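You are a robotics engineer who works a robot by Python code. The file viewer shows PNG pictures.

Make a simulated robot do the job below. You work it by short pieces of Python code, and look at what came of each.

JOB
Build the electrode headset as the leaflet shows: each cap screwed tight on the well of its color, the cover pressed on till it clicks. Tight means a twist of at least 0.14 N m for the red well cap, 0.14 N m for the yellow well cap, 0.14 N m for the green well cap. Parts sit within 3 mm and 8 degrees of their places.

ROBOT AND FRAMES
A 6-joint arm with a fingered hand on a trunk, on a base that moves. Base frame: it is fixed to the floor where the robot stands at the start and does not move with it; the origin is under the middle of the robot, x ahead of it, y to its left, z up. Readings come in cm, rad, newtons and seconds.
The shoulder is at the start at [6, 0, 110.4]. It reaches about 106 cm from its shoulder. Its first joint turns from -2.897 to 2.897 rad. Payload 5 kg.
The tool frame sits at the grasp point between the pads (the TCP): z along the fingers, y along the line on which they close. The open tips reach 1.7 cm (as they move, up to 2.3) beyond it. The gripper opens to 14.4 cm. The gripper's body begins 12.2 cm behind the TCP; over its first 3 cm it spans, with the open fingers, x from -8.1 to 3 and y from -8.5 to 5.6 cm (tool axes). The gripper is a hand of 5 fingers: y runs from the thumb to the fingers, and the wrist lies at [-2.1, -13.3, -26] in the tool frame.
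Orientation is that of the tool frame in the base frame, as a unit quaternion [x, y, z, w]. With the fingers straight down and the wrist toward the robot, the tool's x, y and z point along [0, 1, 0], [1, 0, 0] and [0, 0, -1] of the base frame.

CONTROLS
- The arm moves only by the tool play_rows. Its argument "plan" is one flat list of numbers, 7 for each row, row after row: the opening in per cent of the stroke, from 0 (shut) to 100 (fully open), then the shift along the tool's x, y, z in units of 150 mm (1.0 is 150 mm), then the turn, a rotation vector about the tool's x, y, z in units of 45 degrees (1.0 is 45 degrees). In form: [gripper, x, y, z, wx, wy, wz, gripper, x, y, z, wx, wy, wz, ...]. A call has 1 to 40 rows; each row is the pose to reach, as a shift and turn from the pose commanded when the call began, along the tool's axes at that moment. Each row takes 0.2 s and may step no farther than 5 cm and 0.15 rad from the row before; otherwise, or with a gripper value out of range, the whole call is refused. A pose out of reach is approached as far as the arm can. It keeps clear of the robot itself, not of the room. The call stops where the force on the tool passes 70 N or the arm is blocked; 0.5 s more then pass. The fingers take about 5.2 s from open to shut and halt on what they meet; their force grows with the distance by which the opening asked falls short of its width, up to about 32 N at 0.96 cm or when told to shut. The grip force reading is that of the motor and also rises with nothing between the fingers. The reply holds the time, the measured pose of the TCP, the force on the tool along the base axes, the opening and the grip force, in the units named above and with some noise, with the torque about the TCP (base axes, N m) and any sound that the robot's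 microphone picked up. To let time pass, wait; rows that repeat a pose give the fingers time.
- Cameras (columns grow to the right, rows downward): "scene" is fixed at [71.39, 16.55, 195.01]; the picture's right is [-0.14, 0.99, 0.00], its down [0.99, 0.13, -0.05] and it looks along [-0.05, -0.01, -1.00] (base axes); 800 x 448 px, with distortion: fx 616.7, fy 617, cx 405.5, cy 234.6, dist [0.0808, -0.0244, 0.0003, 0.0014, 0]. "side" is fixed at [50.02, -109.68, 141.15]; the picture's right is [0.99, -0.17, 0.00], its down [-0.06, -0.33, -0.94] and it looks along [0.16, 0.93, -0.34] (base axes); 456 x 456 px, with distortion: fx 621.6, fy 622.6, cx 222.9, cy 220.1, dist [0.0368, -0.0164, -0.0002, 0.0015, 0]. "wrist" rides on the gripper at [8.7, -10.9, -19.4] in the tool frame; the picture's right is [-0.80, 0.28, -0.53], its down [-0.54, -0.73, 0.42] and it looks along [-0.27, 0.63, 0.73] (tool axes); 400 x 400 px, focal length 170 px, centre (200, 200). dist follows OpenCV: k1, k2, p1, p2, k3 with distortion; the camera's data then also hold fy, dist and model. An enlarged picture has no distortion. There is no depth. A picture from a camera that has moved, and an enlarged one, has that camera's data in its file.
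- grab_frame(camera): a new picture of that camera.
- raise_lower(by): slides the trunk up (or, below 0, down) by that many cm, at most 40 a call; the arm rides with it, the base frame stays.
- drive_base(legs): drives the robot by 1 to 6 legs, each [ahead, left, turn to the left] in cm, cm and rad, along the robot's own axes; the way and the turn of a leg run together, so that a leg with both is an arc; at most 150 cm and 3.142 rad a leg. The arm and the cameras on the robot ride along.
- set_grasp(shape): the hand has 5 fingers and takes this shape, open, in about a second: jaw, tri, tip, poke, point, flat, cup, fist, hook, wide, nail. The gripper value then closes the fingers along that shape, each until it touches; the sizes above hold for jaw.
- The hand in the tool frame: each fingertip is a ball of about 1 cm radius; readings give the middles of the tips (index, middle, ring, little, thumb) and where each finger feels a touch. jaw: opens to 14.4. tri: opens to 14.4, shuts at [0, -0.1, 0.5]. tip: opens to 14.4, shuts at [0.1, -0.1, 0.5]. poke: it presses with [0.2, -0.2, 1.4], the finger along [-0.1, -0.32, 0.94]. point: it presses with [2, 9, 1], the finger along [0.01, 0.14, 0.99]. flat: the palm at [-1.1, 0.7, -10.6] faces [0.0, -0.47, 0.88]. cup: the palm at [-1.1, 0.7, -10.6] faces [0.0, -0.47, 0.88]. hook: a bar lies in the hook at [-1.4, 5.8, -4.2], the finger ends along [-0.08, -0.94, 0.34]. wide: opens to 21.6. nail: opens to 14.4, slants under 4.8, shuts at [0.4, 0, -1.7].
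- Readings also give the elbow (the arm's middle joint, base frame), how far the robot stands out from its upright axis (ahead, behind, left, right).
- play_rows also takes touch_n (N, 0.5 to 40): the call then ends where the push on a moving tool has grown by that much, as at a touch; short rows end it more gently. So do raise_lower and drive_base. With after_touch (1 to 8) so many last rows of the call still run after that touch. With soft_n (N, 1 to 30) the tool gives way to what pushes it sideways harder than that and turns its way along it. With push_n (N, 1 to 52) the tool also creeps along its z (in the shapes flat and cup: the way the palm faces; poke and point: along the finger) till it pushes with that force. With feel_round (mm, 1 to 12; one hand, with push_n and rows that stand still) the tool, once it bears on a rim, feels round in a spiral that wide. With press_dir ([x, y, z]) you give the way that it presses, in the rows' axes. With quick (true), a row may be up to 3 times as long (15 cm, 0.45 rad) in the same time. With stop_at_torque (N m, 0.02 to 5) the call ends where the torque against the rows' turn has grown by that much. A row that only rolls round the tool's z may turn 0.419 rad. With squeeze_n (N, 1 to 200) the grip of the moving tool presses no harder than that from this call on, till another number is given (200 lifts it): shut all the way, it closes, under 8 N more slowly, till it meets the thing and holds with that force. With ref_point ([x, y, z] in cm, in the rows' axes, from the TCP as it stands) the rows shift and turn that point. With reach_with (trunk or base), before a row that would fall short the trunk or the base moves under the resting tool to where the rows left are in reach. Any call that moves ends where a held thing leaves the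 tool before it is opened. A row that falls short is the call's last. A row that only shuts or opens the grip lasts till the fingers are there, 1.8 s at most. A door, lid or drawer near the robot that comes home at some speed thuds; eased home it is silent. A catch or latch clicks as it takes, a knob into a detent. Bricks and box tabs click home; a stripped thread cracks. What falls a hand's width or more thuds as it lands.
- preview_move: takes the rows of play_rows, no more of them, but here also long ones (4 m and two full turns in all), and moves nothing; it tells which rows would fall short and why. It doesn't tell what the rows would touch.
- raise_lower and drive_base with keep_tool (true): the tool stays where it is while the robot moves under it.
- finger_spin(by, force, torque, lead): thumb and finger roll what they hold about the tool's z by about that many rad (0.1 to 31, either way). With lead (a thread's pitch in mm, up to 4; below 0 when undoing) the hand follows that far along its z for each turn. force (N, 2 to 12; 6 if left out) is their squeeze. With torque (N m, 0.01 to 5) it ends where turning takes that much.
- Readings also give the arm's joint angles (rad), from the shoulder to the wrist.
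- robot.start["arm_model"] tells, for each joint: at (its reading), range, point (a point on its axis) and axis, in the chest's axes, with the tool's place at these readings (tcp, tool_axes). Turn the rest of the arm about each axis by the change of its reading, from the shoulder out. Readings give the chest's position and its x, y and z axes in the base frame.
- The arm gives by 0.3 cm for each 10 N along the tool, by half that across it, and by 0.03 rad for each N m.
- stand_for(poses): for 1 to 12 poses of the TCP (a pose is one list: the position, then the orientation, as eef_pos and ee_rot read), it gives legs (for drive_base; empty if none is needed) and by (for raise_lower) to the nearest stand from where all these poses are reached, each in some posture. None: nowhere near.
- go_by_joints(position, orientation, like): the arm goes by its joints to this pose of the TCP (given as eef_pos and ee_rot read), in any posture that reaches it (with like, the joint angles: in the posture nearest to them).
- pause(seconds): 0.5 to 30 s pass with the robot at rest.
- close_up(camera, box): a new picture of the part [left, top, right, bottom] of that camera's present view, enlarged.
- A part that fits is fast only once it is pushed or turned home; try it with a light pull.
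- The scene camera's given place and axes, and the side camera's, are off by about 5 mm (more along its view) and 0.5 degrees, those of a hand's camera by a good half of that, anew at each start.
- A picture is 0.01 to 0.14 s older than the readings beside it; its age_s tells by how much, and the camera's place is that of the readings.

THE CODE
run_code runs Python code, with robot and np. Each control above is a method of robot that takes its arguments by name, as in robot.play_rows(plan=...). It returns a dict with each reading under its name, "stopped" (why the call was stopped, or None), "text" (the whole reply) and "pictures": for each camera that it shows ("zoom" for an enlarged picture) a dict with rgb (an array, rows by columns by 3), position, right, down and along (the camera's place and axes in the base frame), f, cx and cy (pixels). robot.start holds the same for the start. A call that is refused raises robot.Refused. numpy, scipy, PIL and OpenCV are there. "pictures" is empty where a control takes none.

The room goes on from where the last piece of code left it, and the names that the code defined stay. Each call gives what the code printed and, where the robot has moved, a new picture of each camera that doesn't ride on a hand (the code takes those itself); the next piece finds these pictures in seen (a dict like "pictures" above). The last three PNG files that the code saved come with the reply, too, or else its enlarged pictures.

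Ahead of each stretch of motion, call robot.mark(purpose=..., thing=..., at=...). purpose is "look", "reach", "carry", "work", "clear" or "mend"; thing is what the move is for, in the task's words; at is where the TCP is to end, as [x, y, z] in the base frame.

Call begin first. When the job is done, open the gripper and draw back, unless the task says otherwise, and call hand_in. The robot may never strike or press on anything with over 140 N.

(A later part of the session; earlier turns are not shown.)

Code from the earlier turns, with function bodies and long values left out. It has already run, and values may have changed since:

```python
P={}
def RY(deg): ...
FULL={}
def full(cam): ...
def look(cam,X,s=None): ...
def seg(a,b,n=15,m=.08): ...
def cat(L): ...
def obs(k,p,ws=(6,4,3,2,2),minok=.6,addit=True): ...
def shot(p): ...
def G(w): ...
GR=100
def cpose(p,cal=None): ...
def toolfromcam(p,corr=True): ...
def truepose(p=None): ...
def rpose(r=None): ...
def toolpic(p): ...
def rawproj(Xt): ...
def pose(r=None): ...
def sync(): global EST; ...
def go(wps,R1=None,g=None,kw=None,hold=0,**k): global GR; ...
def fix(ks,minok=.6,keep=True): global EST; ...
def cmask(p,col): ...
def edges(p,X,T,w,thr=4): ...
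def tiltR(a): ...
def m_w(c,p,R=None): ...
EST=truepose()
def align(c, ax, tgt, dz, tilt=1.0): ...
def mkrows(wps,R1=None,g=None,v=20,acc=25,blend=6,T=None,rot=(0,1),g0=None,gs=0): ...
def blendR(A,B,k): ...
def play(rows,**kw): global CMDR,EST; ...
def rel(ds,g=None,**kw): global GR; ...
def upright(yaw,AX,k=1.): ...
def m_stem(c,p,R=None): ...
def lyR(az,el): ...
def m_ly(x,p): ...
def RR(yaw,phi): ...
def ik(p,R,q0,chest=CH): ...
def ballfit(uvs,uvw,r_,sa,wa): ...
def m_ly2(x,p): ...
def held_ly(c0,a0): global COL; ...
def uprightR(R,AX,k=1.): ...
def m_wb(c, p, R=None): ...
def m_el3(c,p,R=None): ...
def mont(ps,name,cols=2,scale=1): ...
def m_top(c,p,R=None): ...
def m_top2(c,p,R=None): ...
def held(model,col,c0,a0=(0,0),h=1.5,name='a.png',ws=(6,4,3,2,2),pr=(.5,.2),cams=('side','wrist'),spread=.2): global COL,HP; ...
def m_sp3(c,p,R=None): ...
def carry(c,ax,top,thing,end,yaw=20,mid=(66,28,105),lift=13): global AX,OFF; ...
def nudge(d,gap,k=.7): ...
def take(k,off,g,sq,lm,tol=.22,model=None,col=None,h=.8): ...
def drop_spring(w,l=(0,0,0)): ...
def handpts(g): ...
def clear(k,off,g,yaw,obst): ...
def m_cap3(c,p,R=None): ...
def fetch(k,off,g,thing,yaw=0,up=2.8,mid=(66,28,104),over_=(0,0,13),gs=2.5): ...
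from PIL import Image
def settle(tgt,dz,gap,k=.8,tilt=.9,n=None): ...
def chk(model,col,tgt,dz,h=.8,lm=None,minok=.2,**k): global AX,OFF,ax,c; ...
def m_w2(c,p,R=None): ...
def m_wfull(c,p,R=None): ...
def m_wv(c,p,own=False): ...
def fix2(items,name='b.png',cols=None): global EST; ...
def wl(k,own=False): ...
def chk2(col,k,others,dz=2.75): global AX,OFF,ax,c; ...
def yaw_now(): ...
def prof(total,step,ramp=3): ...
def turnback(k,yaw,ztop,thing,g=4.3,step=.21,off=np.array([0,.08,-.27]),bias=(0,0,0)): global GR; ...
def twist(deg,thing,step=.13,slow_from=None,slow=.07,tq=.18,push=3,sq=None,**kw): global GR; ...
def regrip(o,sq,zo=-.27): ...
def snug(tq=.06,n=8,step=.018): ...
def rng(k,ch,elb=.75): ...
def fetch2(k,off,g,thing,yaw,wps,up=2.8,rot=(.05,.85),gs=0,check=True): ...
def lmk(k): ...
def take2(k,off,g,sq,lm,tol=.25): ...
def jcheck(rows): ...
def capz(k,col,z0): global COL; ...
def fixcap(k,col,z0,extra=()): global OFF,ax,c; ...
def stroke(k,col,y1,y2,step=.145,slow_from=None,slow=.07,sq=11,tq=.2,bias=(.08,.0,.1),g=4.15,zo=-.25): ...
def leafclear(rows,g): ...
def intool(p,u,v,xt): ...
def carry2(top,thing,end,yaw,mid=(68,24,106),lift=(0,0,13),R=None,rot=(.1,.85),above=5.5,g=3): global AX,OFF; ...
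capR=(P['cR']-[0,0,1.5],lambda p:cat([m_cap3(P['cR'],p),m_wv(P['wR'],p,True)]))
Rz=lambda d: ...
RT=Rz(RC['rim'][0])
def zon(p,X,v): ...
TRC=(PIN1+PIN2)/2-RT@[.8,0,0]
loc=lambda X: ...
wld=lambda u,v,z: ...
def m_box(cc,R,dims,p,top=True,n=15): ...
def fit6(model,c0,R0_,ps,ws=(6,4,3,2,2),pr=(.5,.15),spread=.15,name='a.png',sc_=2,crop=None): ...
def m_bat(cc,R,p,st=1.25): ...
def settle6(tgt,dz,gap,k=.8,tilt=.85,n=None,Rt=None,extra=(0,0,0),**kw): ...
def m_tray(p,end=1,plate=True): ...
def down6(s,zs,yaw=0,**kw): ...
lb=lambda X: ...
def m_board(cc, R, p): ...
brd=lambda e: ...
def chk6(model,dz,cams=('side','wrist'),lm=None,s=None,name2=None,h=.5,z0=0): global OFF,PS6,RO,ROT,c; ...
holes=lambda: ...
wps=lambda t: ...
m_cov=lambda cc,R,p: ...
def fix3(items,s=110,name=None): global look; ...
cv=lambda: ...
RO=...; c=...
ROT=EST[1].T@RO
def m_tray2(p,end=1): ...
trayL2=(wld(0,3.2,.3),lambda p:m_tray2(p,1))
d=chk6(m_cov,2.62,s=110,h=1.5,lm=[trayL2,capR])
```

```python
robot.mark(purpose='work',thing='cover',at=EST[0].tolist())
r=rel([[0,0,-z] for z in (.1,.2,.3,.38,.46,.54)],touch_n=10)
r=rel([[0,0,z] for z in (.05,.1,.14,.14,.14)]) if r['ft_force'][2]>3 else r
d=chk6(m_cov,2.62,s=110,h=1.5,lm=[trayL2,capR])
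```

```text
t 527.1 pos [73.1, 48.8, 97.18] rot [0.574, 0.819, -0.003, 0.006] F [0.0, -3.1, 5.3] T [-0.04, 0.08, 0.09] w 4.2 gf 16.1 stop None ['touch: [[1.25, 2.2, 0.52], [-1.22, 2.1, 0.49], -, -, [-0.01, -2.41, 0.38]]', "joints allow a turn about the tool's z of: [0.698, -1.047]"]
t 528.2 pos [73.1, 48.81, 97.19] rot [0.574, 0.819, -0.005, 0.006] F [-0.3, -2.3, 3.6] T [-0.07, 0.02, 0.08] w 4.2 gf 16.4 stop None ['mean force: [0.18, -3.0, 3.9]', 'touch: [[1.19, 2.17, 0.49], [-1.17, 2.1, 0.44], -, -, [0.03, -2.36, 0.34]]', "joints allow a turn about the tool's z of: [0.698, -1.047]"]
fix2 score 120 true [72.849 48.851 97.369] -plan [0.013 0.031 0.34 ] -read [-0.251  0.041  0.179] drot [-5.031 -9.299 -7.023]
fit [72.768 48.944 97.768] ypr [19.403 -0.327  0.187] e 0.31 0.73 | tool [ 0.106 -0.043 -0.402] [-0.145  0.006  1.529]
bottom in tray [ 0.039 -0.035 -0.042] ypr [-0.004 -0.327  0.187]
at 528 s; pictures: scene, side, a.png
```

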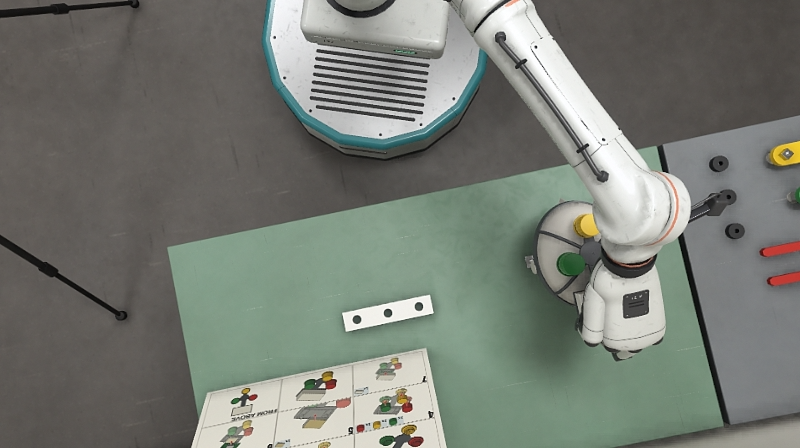

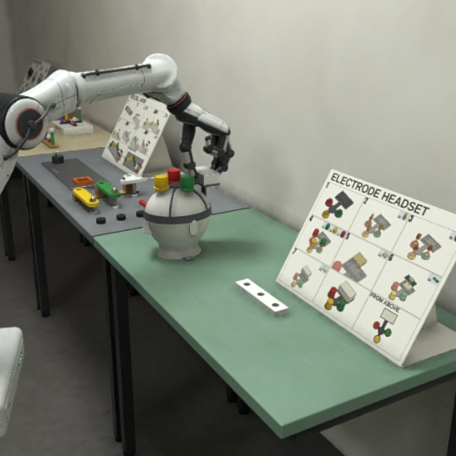

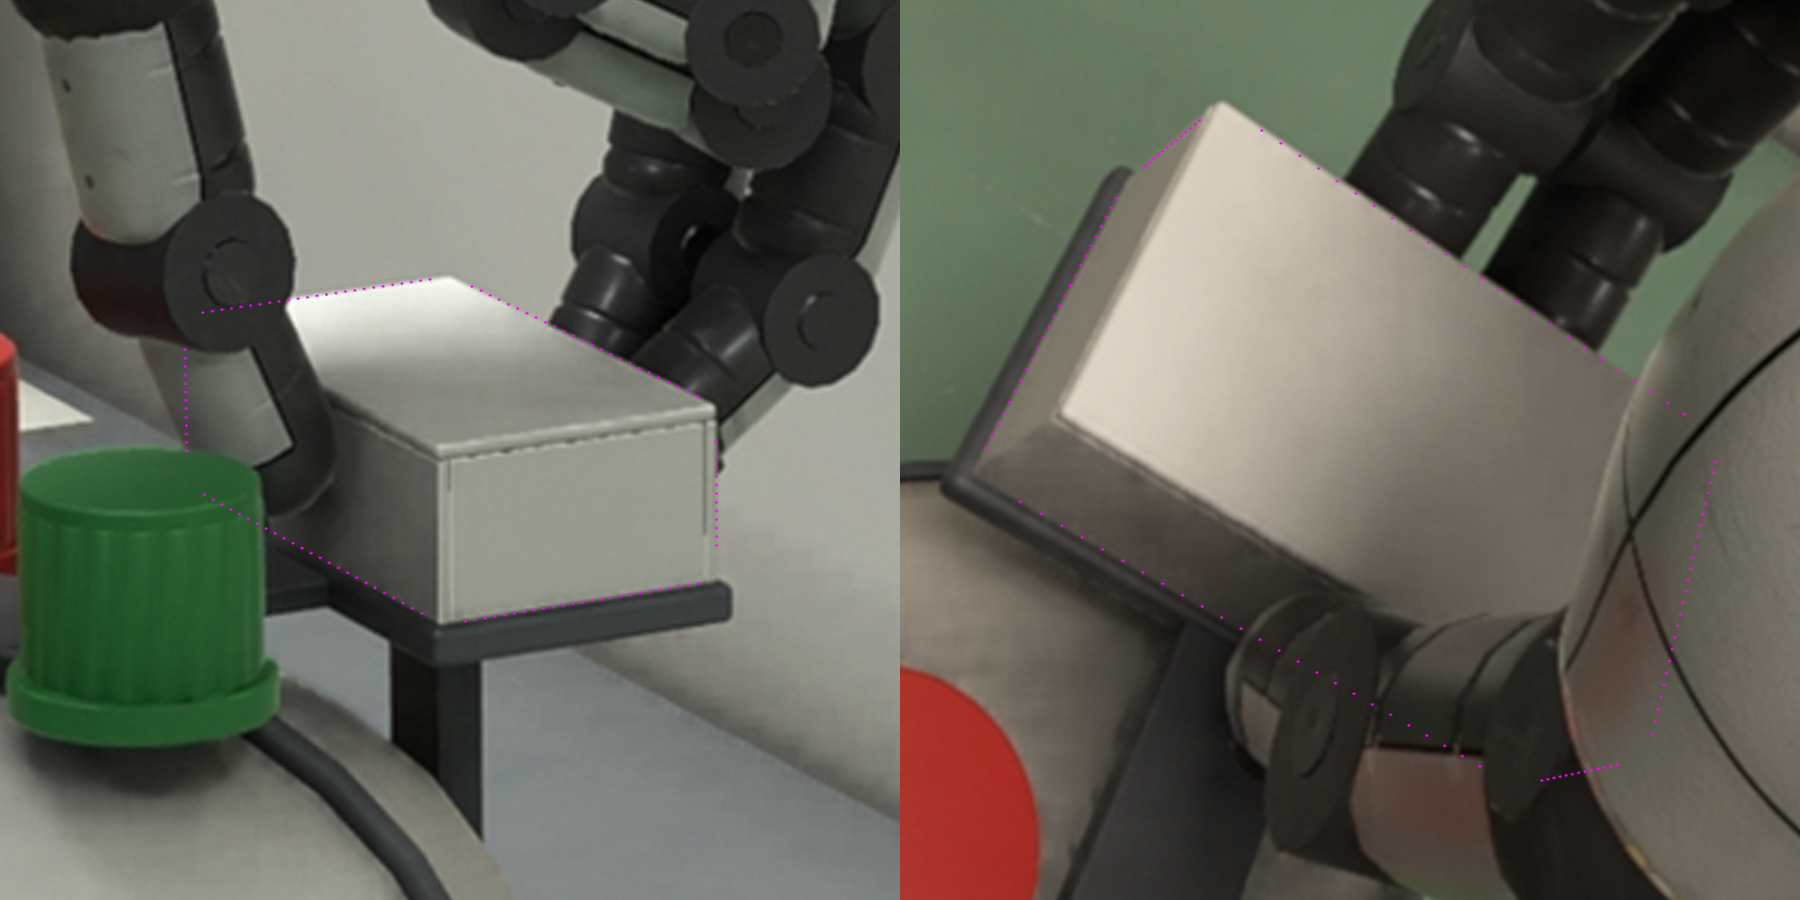

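```python
r=rel([[0,-.04*min(1,z/.4),z] for z in (.15,.35,.52,.63,.7,.7,.7)])
d=chk6(m_cov,2.62,s=110,h=1.5,lm=[trayL2,capR])
```

```text
t 529.7 pos [73.0, 48.69, 97.31] rot [0.574, 0.819, -0.005, 0.006] F [2.6, 1.8, -5.9] T [0.0, -0.08, 0.08] w 4.16 gf 16.1 stop None ['mean force: [3.65, 0.6, -6.07]', 'touch: [[1.13, 2.22, 0.49], [-1.19, 2.22, 0.56], -, -, [-0.05, -2.43, 0.38]]', "joints allow a turn about the tool's z of: [0.698, -1.047]"]
fix2 score 122 true [72.821 48.815 97.422] -plan [-0.028  0.005 -0.647] -read [-0.179  0.125  0.112] drot [-6.311 -7.721 -5.881]
fit [72.757 48.938 97.774] ypr [19.387 -0.343  0.242] e 0.29 0.73 | tool [ 0.129 -0.018 -0.356] [-0.229 -0.118  1.623]
bottom in tray [ 0.026 -0.035 -0.036] ypr [-0.02  -0.343  0.242]
at 530 s; pictures: scene, side, a.png
```

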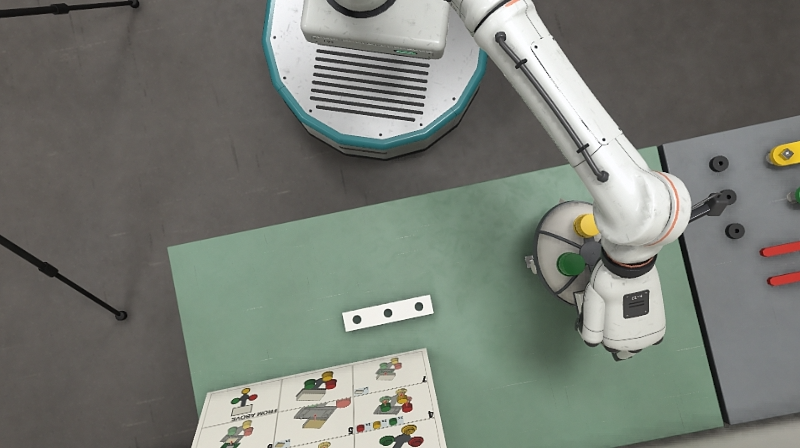

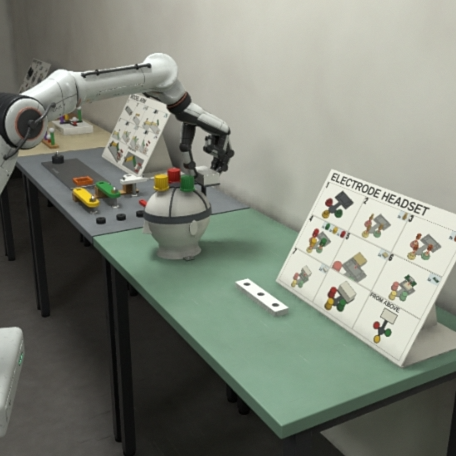

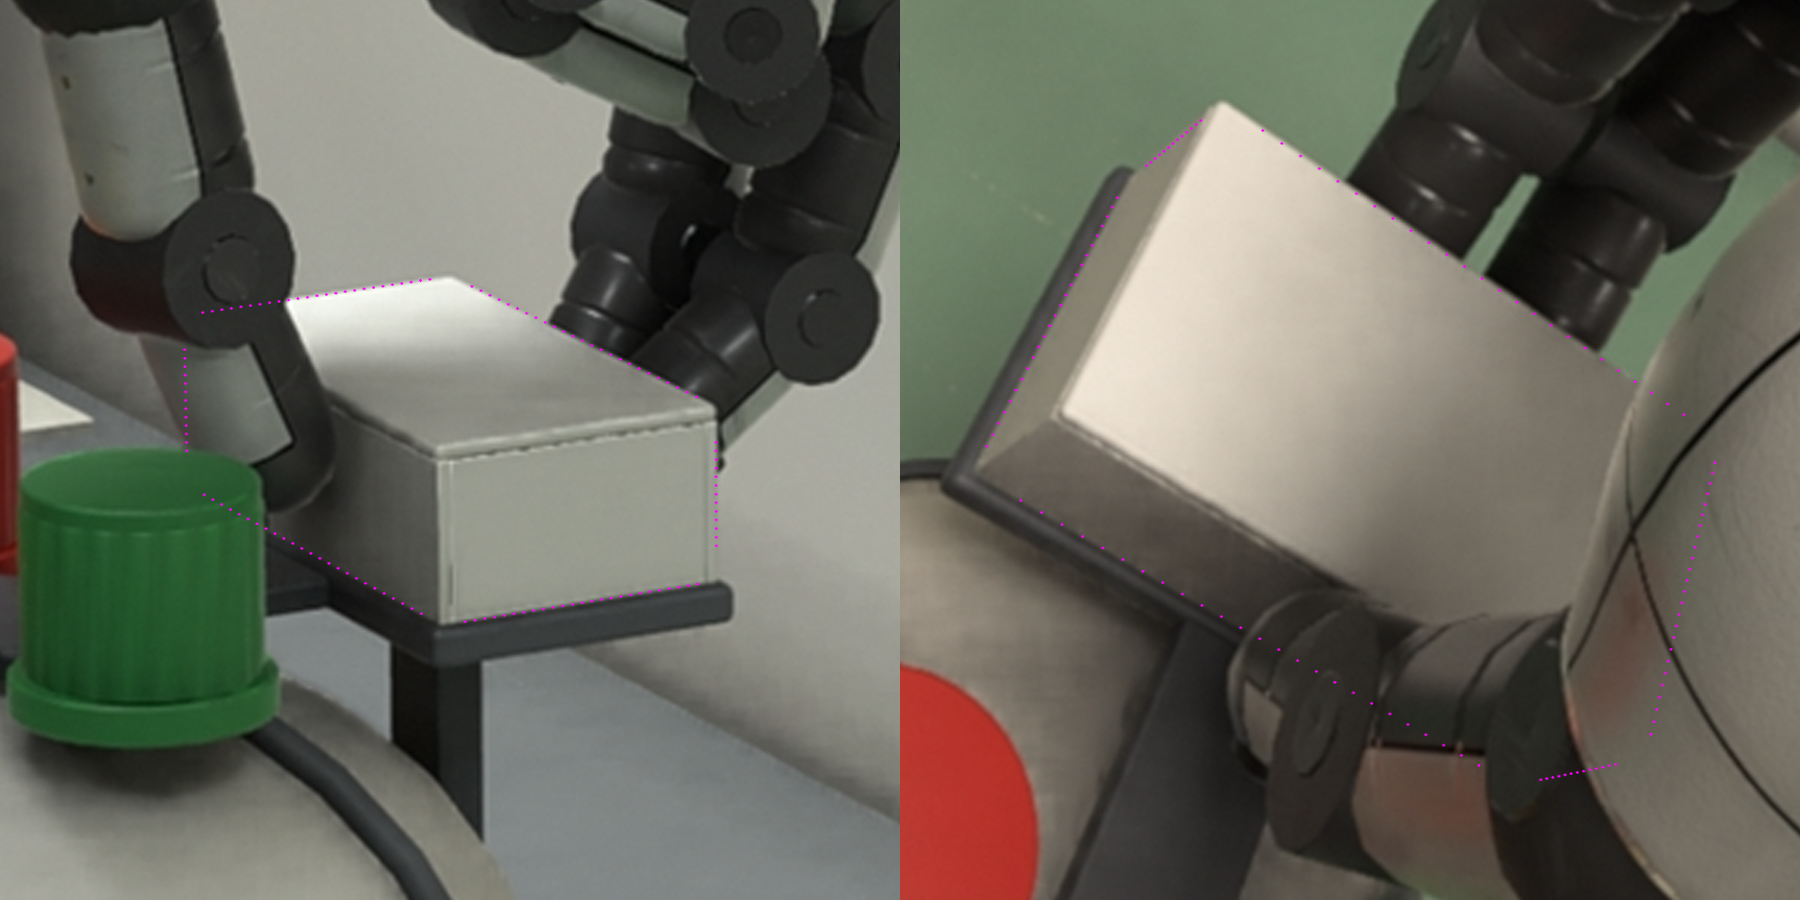

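```python
end=np.array([62,27,113.])
robot.mark(purpose='clear',thing='cover',at=end.tolist())
rel([[.08,0,-.25],[.08,0,-.25]],[0,G(6.0)])
sync(); p0=EST[0].copy()
rows=mkrows([p0+[0,0,8],end],RY(19),G(10),v=18,acc=24,blend=7); o=jcheck(rows); assert o['err']<.3
go([p0+[0,0,8],end],RY(19),G(10),v=18,acc=24,blend=7,g0=GR,gs=4)
FULL.pop('side',None); FULL.pop('scene',None)
cf,Rf=fit6(m_cov,wld(0,0,2.6),RT,[look('side',TRC),look('scene',TRC)],name=None); print('cover',loc(cf))
for k,col in (('wY','yellow'),('wR','red'),('wG','green')): capz(k,col,97.86)
a=look('side',np.array([67.5,47,96.]),s=90); b=look('scene',np.array([67.5,47,97.]),s=130)
Image.fromarray(a['rgb']).resize((1100,1100),Image.BICUBIC).save('a.png'); Image.fromarray(b['rgb']).resize((1600,896),Image.BICUBIC).save('b.png')
for k in ('h1','h2','h3'): print(obs(k,look('scene',P[k]),addit=False))
Image.fromarray(np.vstack([robot.start['pictures']['scene']['rgb'],full('scene')['rgb']])).save('c.png')
```

```text
t 531.4 pos [73.03, 48.84, 97.48] rot [0.575, 0.818, -0.005, 0.006] F [0.3, 0.1, 0.3] T [-0.01, -0.04, -0.03] w 6.06 gf 0.0 stop None ["joints allow a turn about the tool's z of: [0.698, -1.047]"]
{'n': 13, 'q6min': np.float64(1.19), 'elbmin': np.float64(0.81), 'step': array([0.03, 0.11, 0.  , 0.12, 0.02, 0.07, 0.05]), 'err': np.float64(0.0)}
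t 534.5 pos [62.14, 27.03, 113.0] rot [0.579, 0.815, 0.0, 0.0] F [-0.3, 0.1, -0.6] T [-0.02, -0.02, 0.01] w 10.29 gf 0.1 stop None ["joints allow a turn about the tool's z of: [1.396, -1.745]"]
fit [72.736 48.95  97.787] ypr [19.384 -0.047  0.255] e 0.22 0.96 | tool [17.306 17.262 15.199] [ 0.493 -0.04   0.31 ]
cover [-0.005 -0.028  2.597]
cap side fit [ 0.001 97.874] 74
cap side fit [-0.001 97.876] 72
cap side fit [-0.029 97.879] 47
('h1', 'scene', [0.01, -0.01], 0.17, 1.0, True)
('h2', 'scene', [-0.01, 0.01], 0.14, 1.0, True)
('h3', 'scene', [-0.0, -0.0], 0.13, 1.0, True)
at 535 s; pictures: scene, side, a.png, b.png, c.png
```

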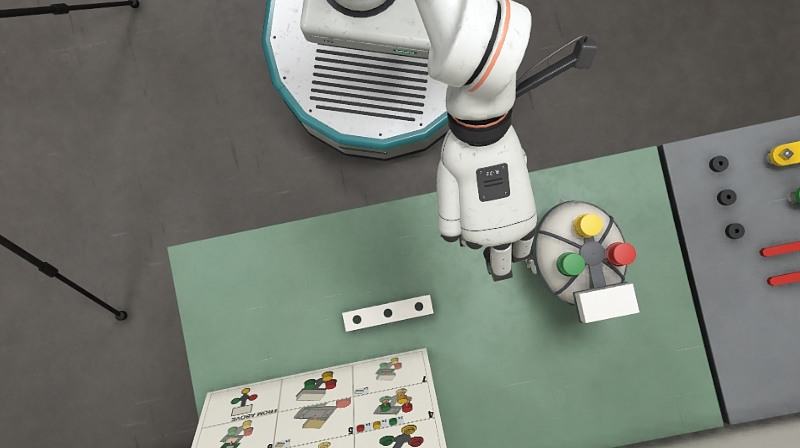

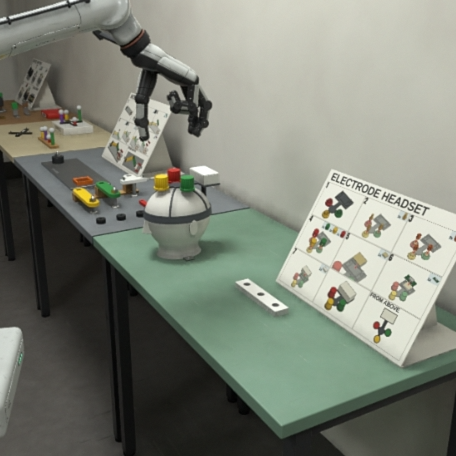

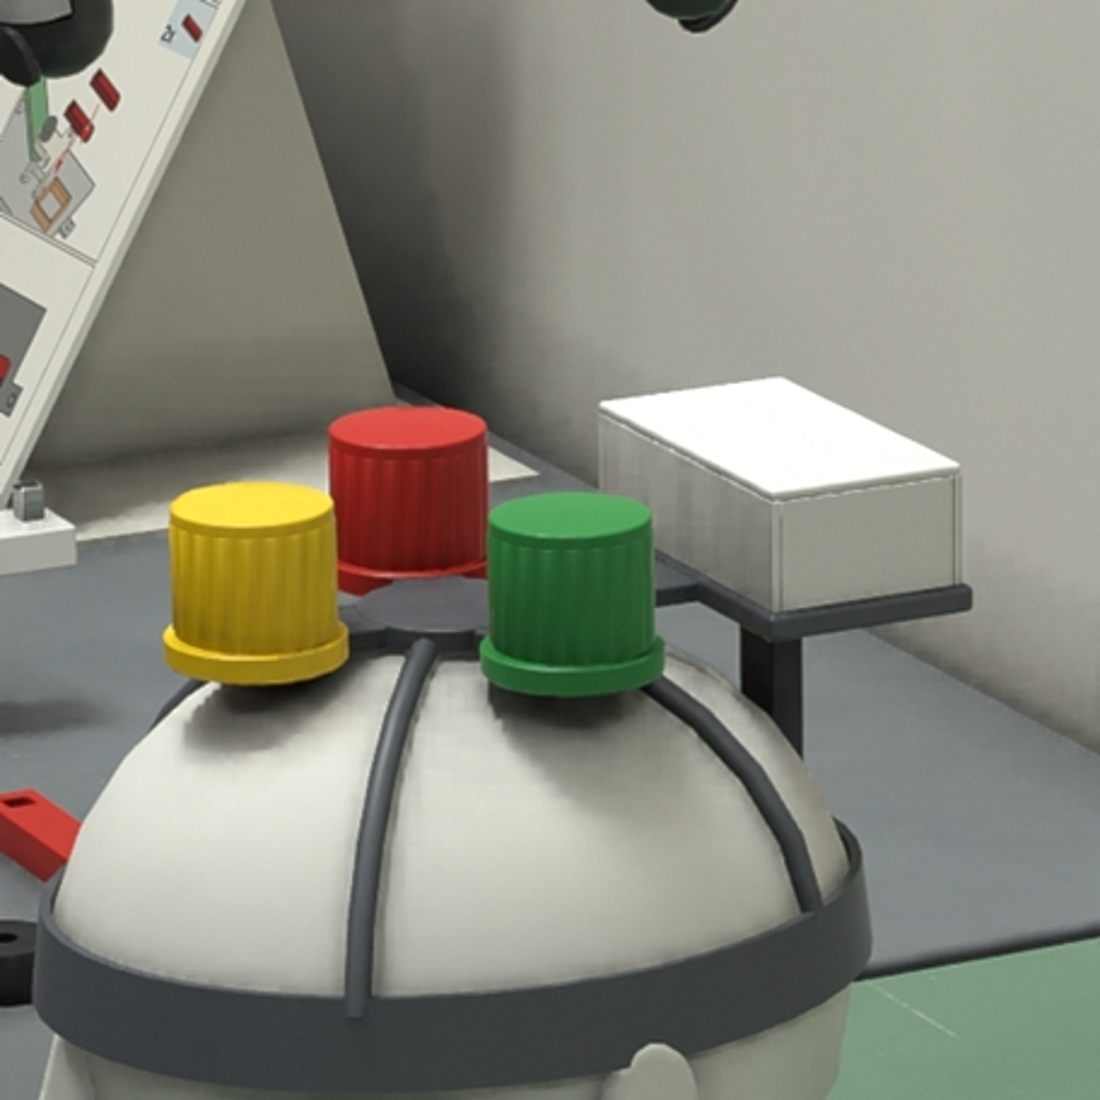

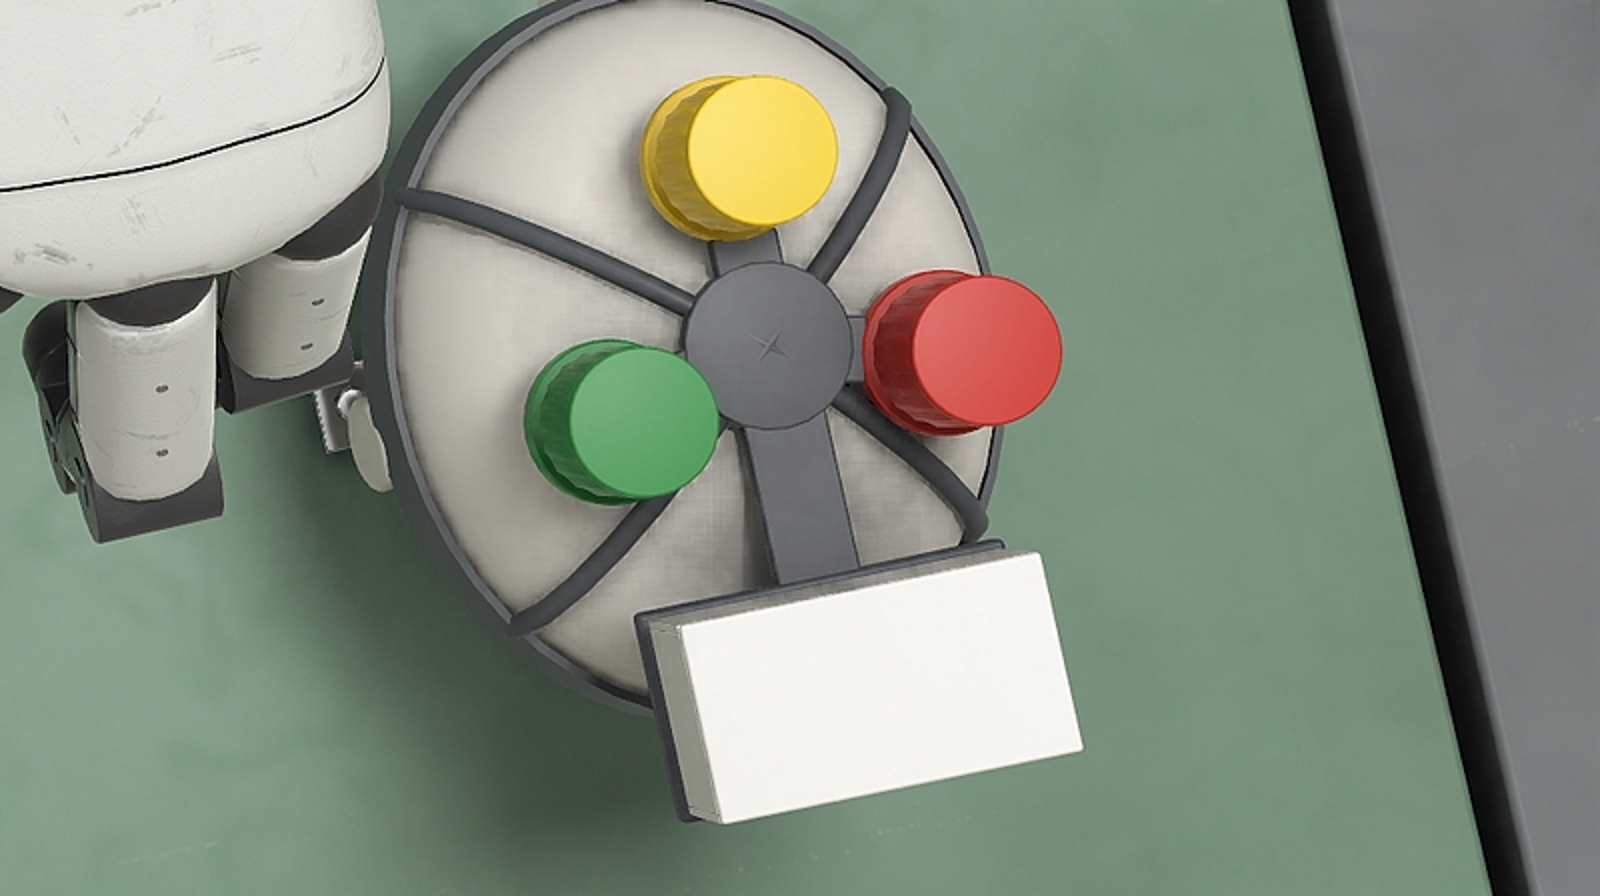

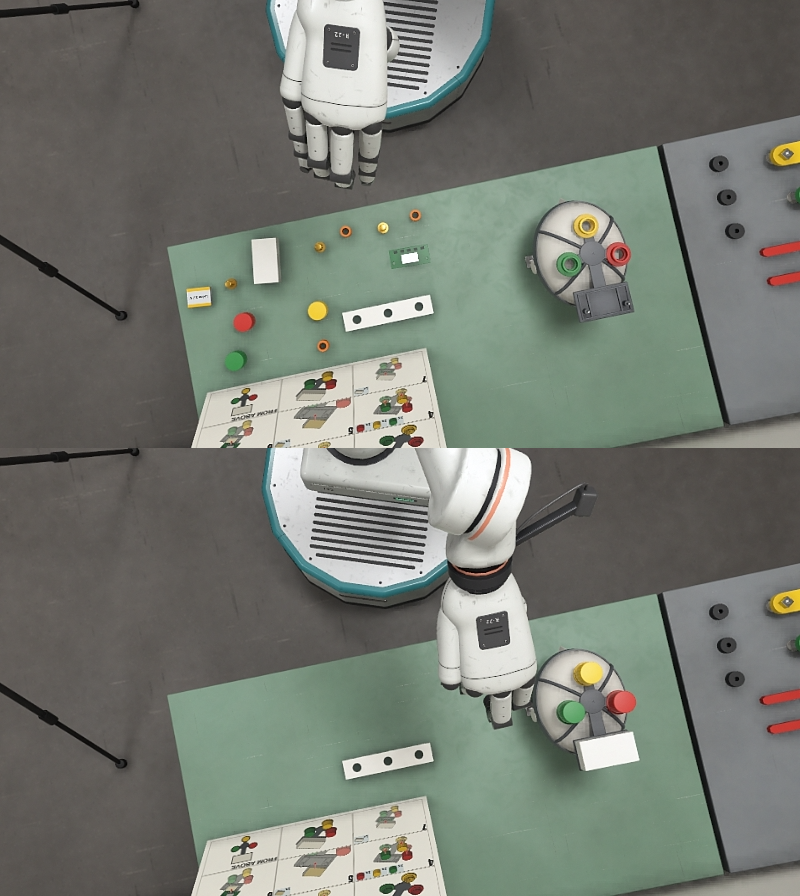

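Request:
hand_in()

```text
Handed in.
```

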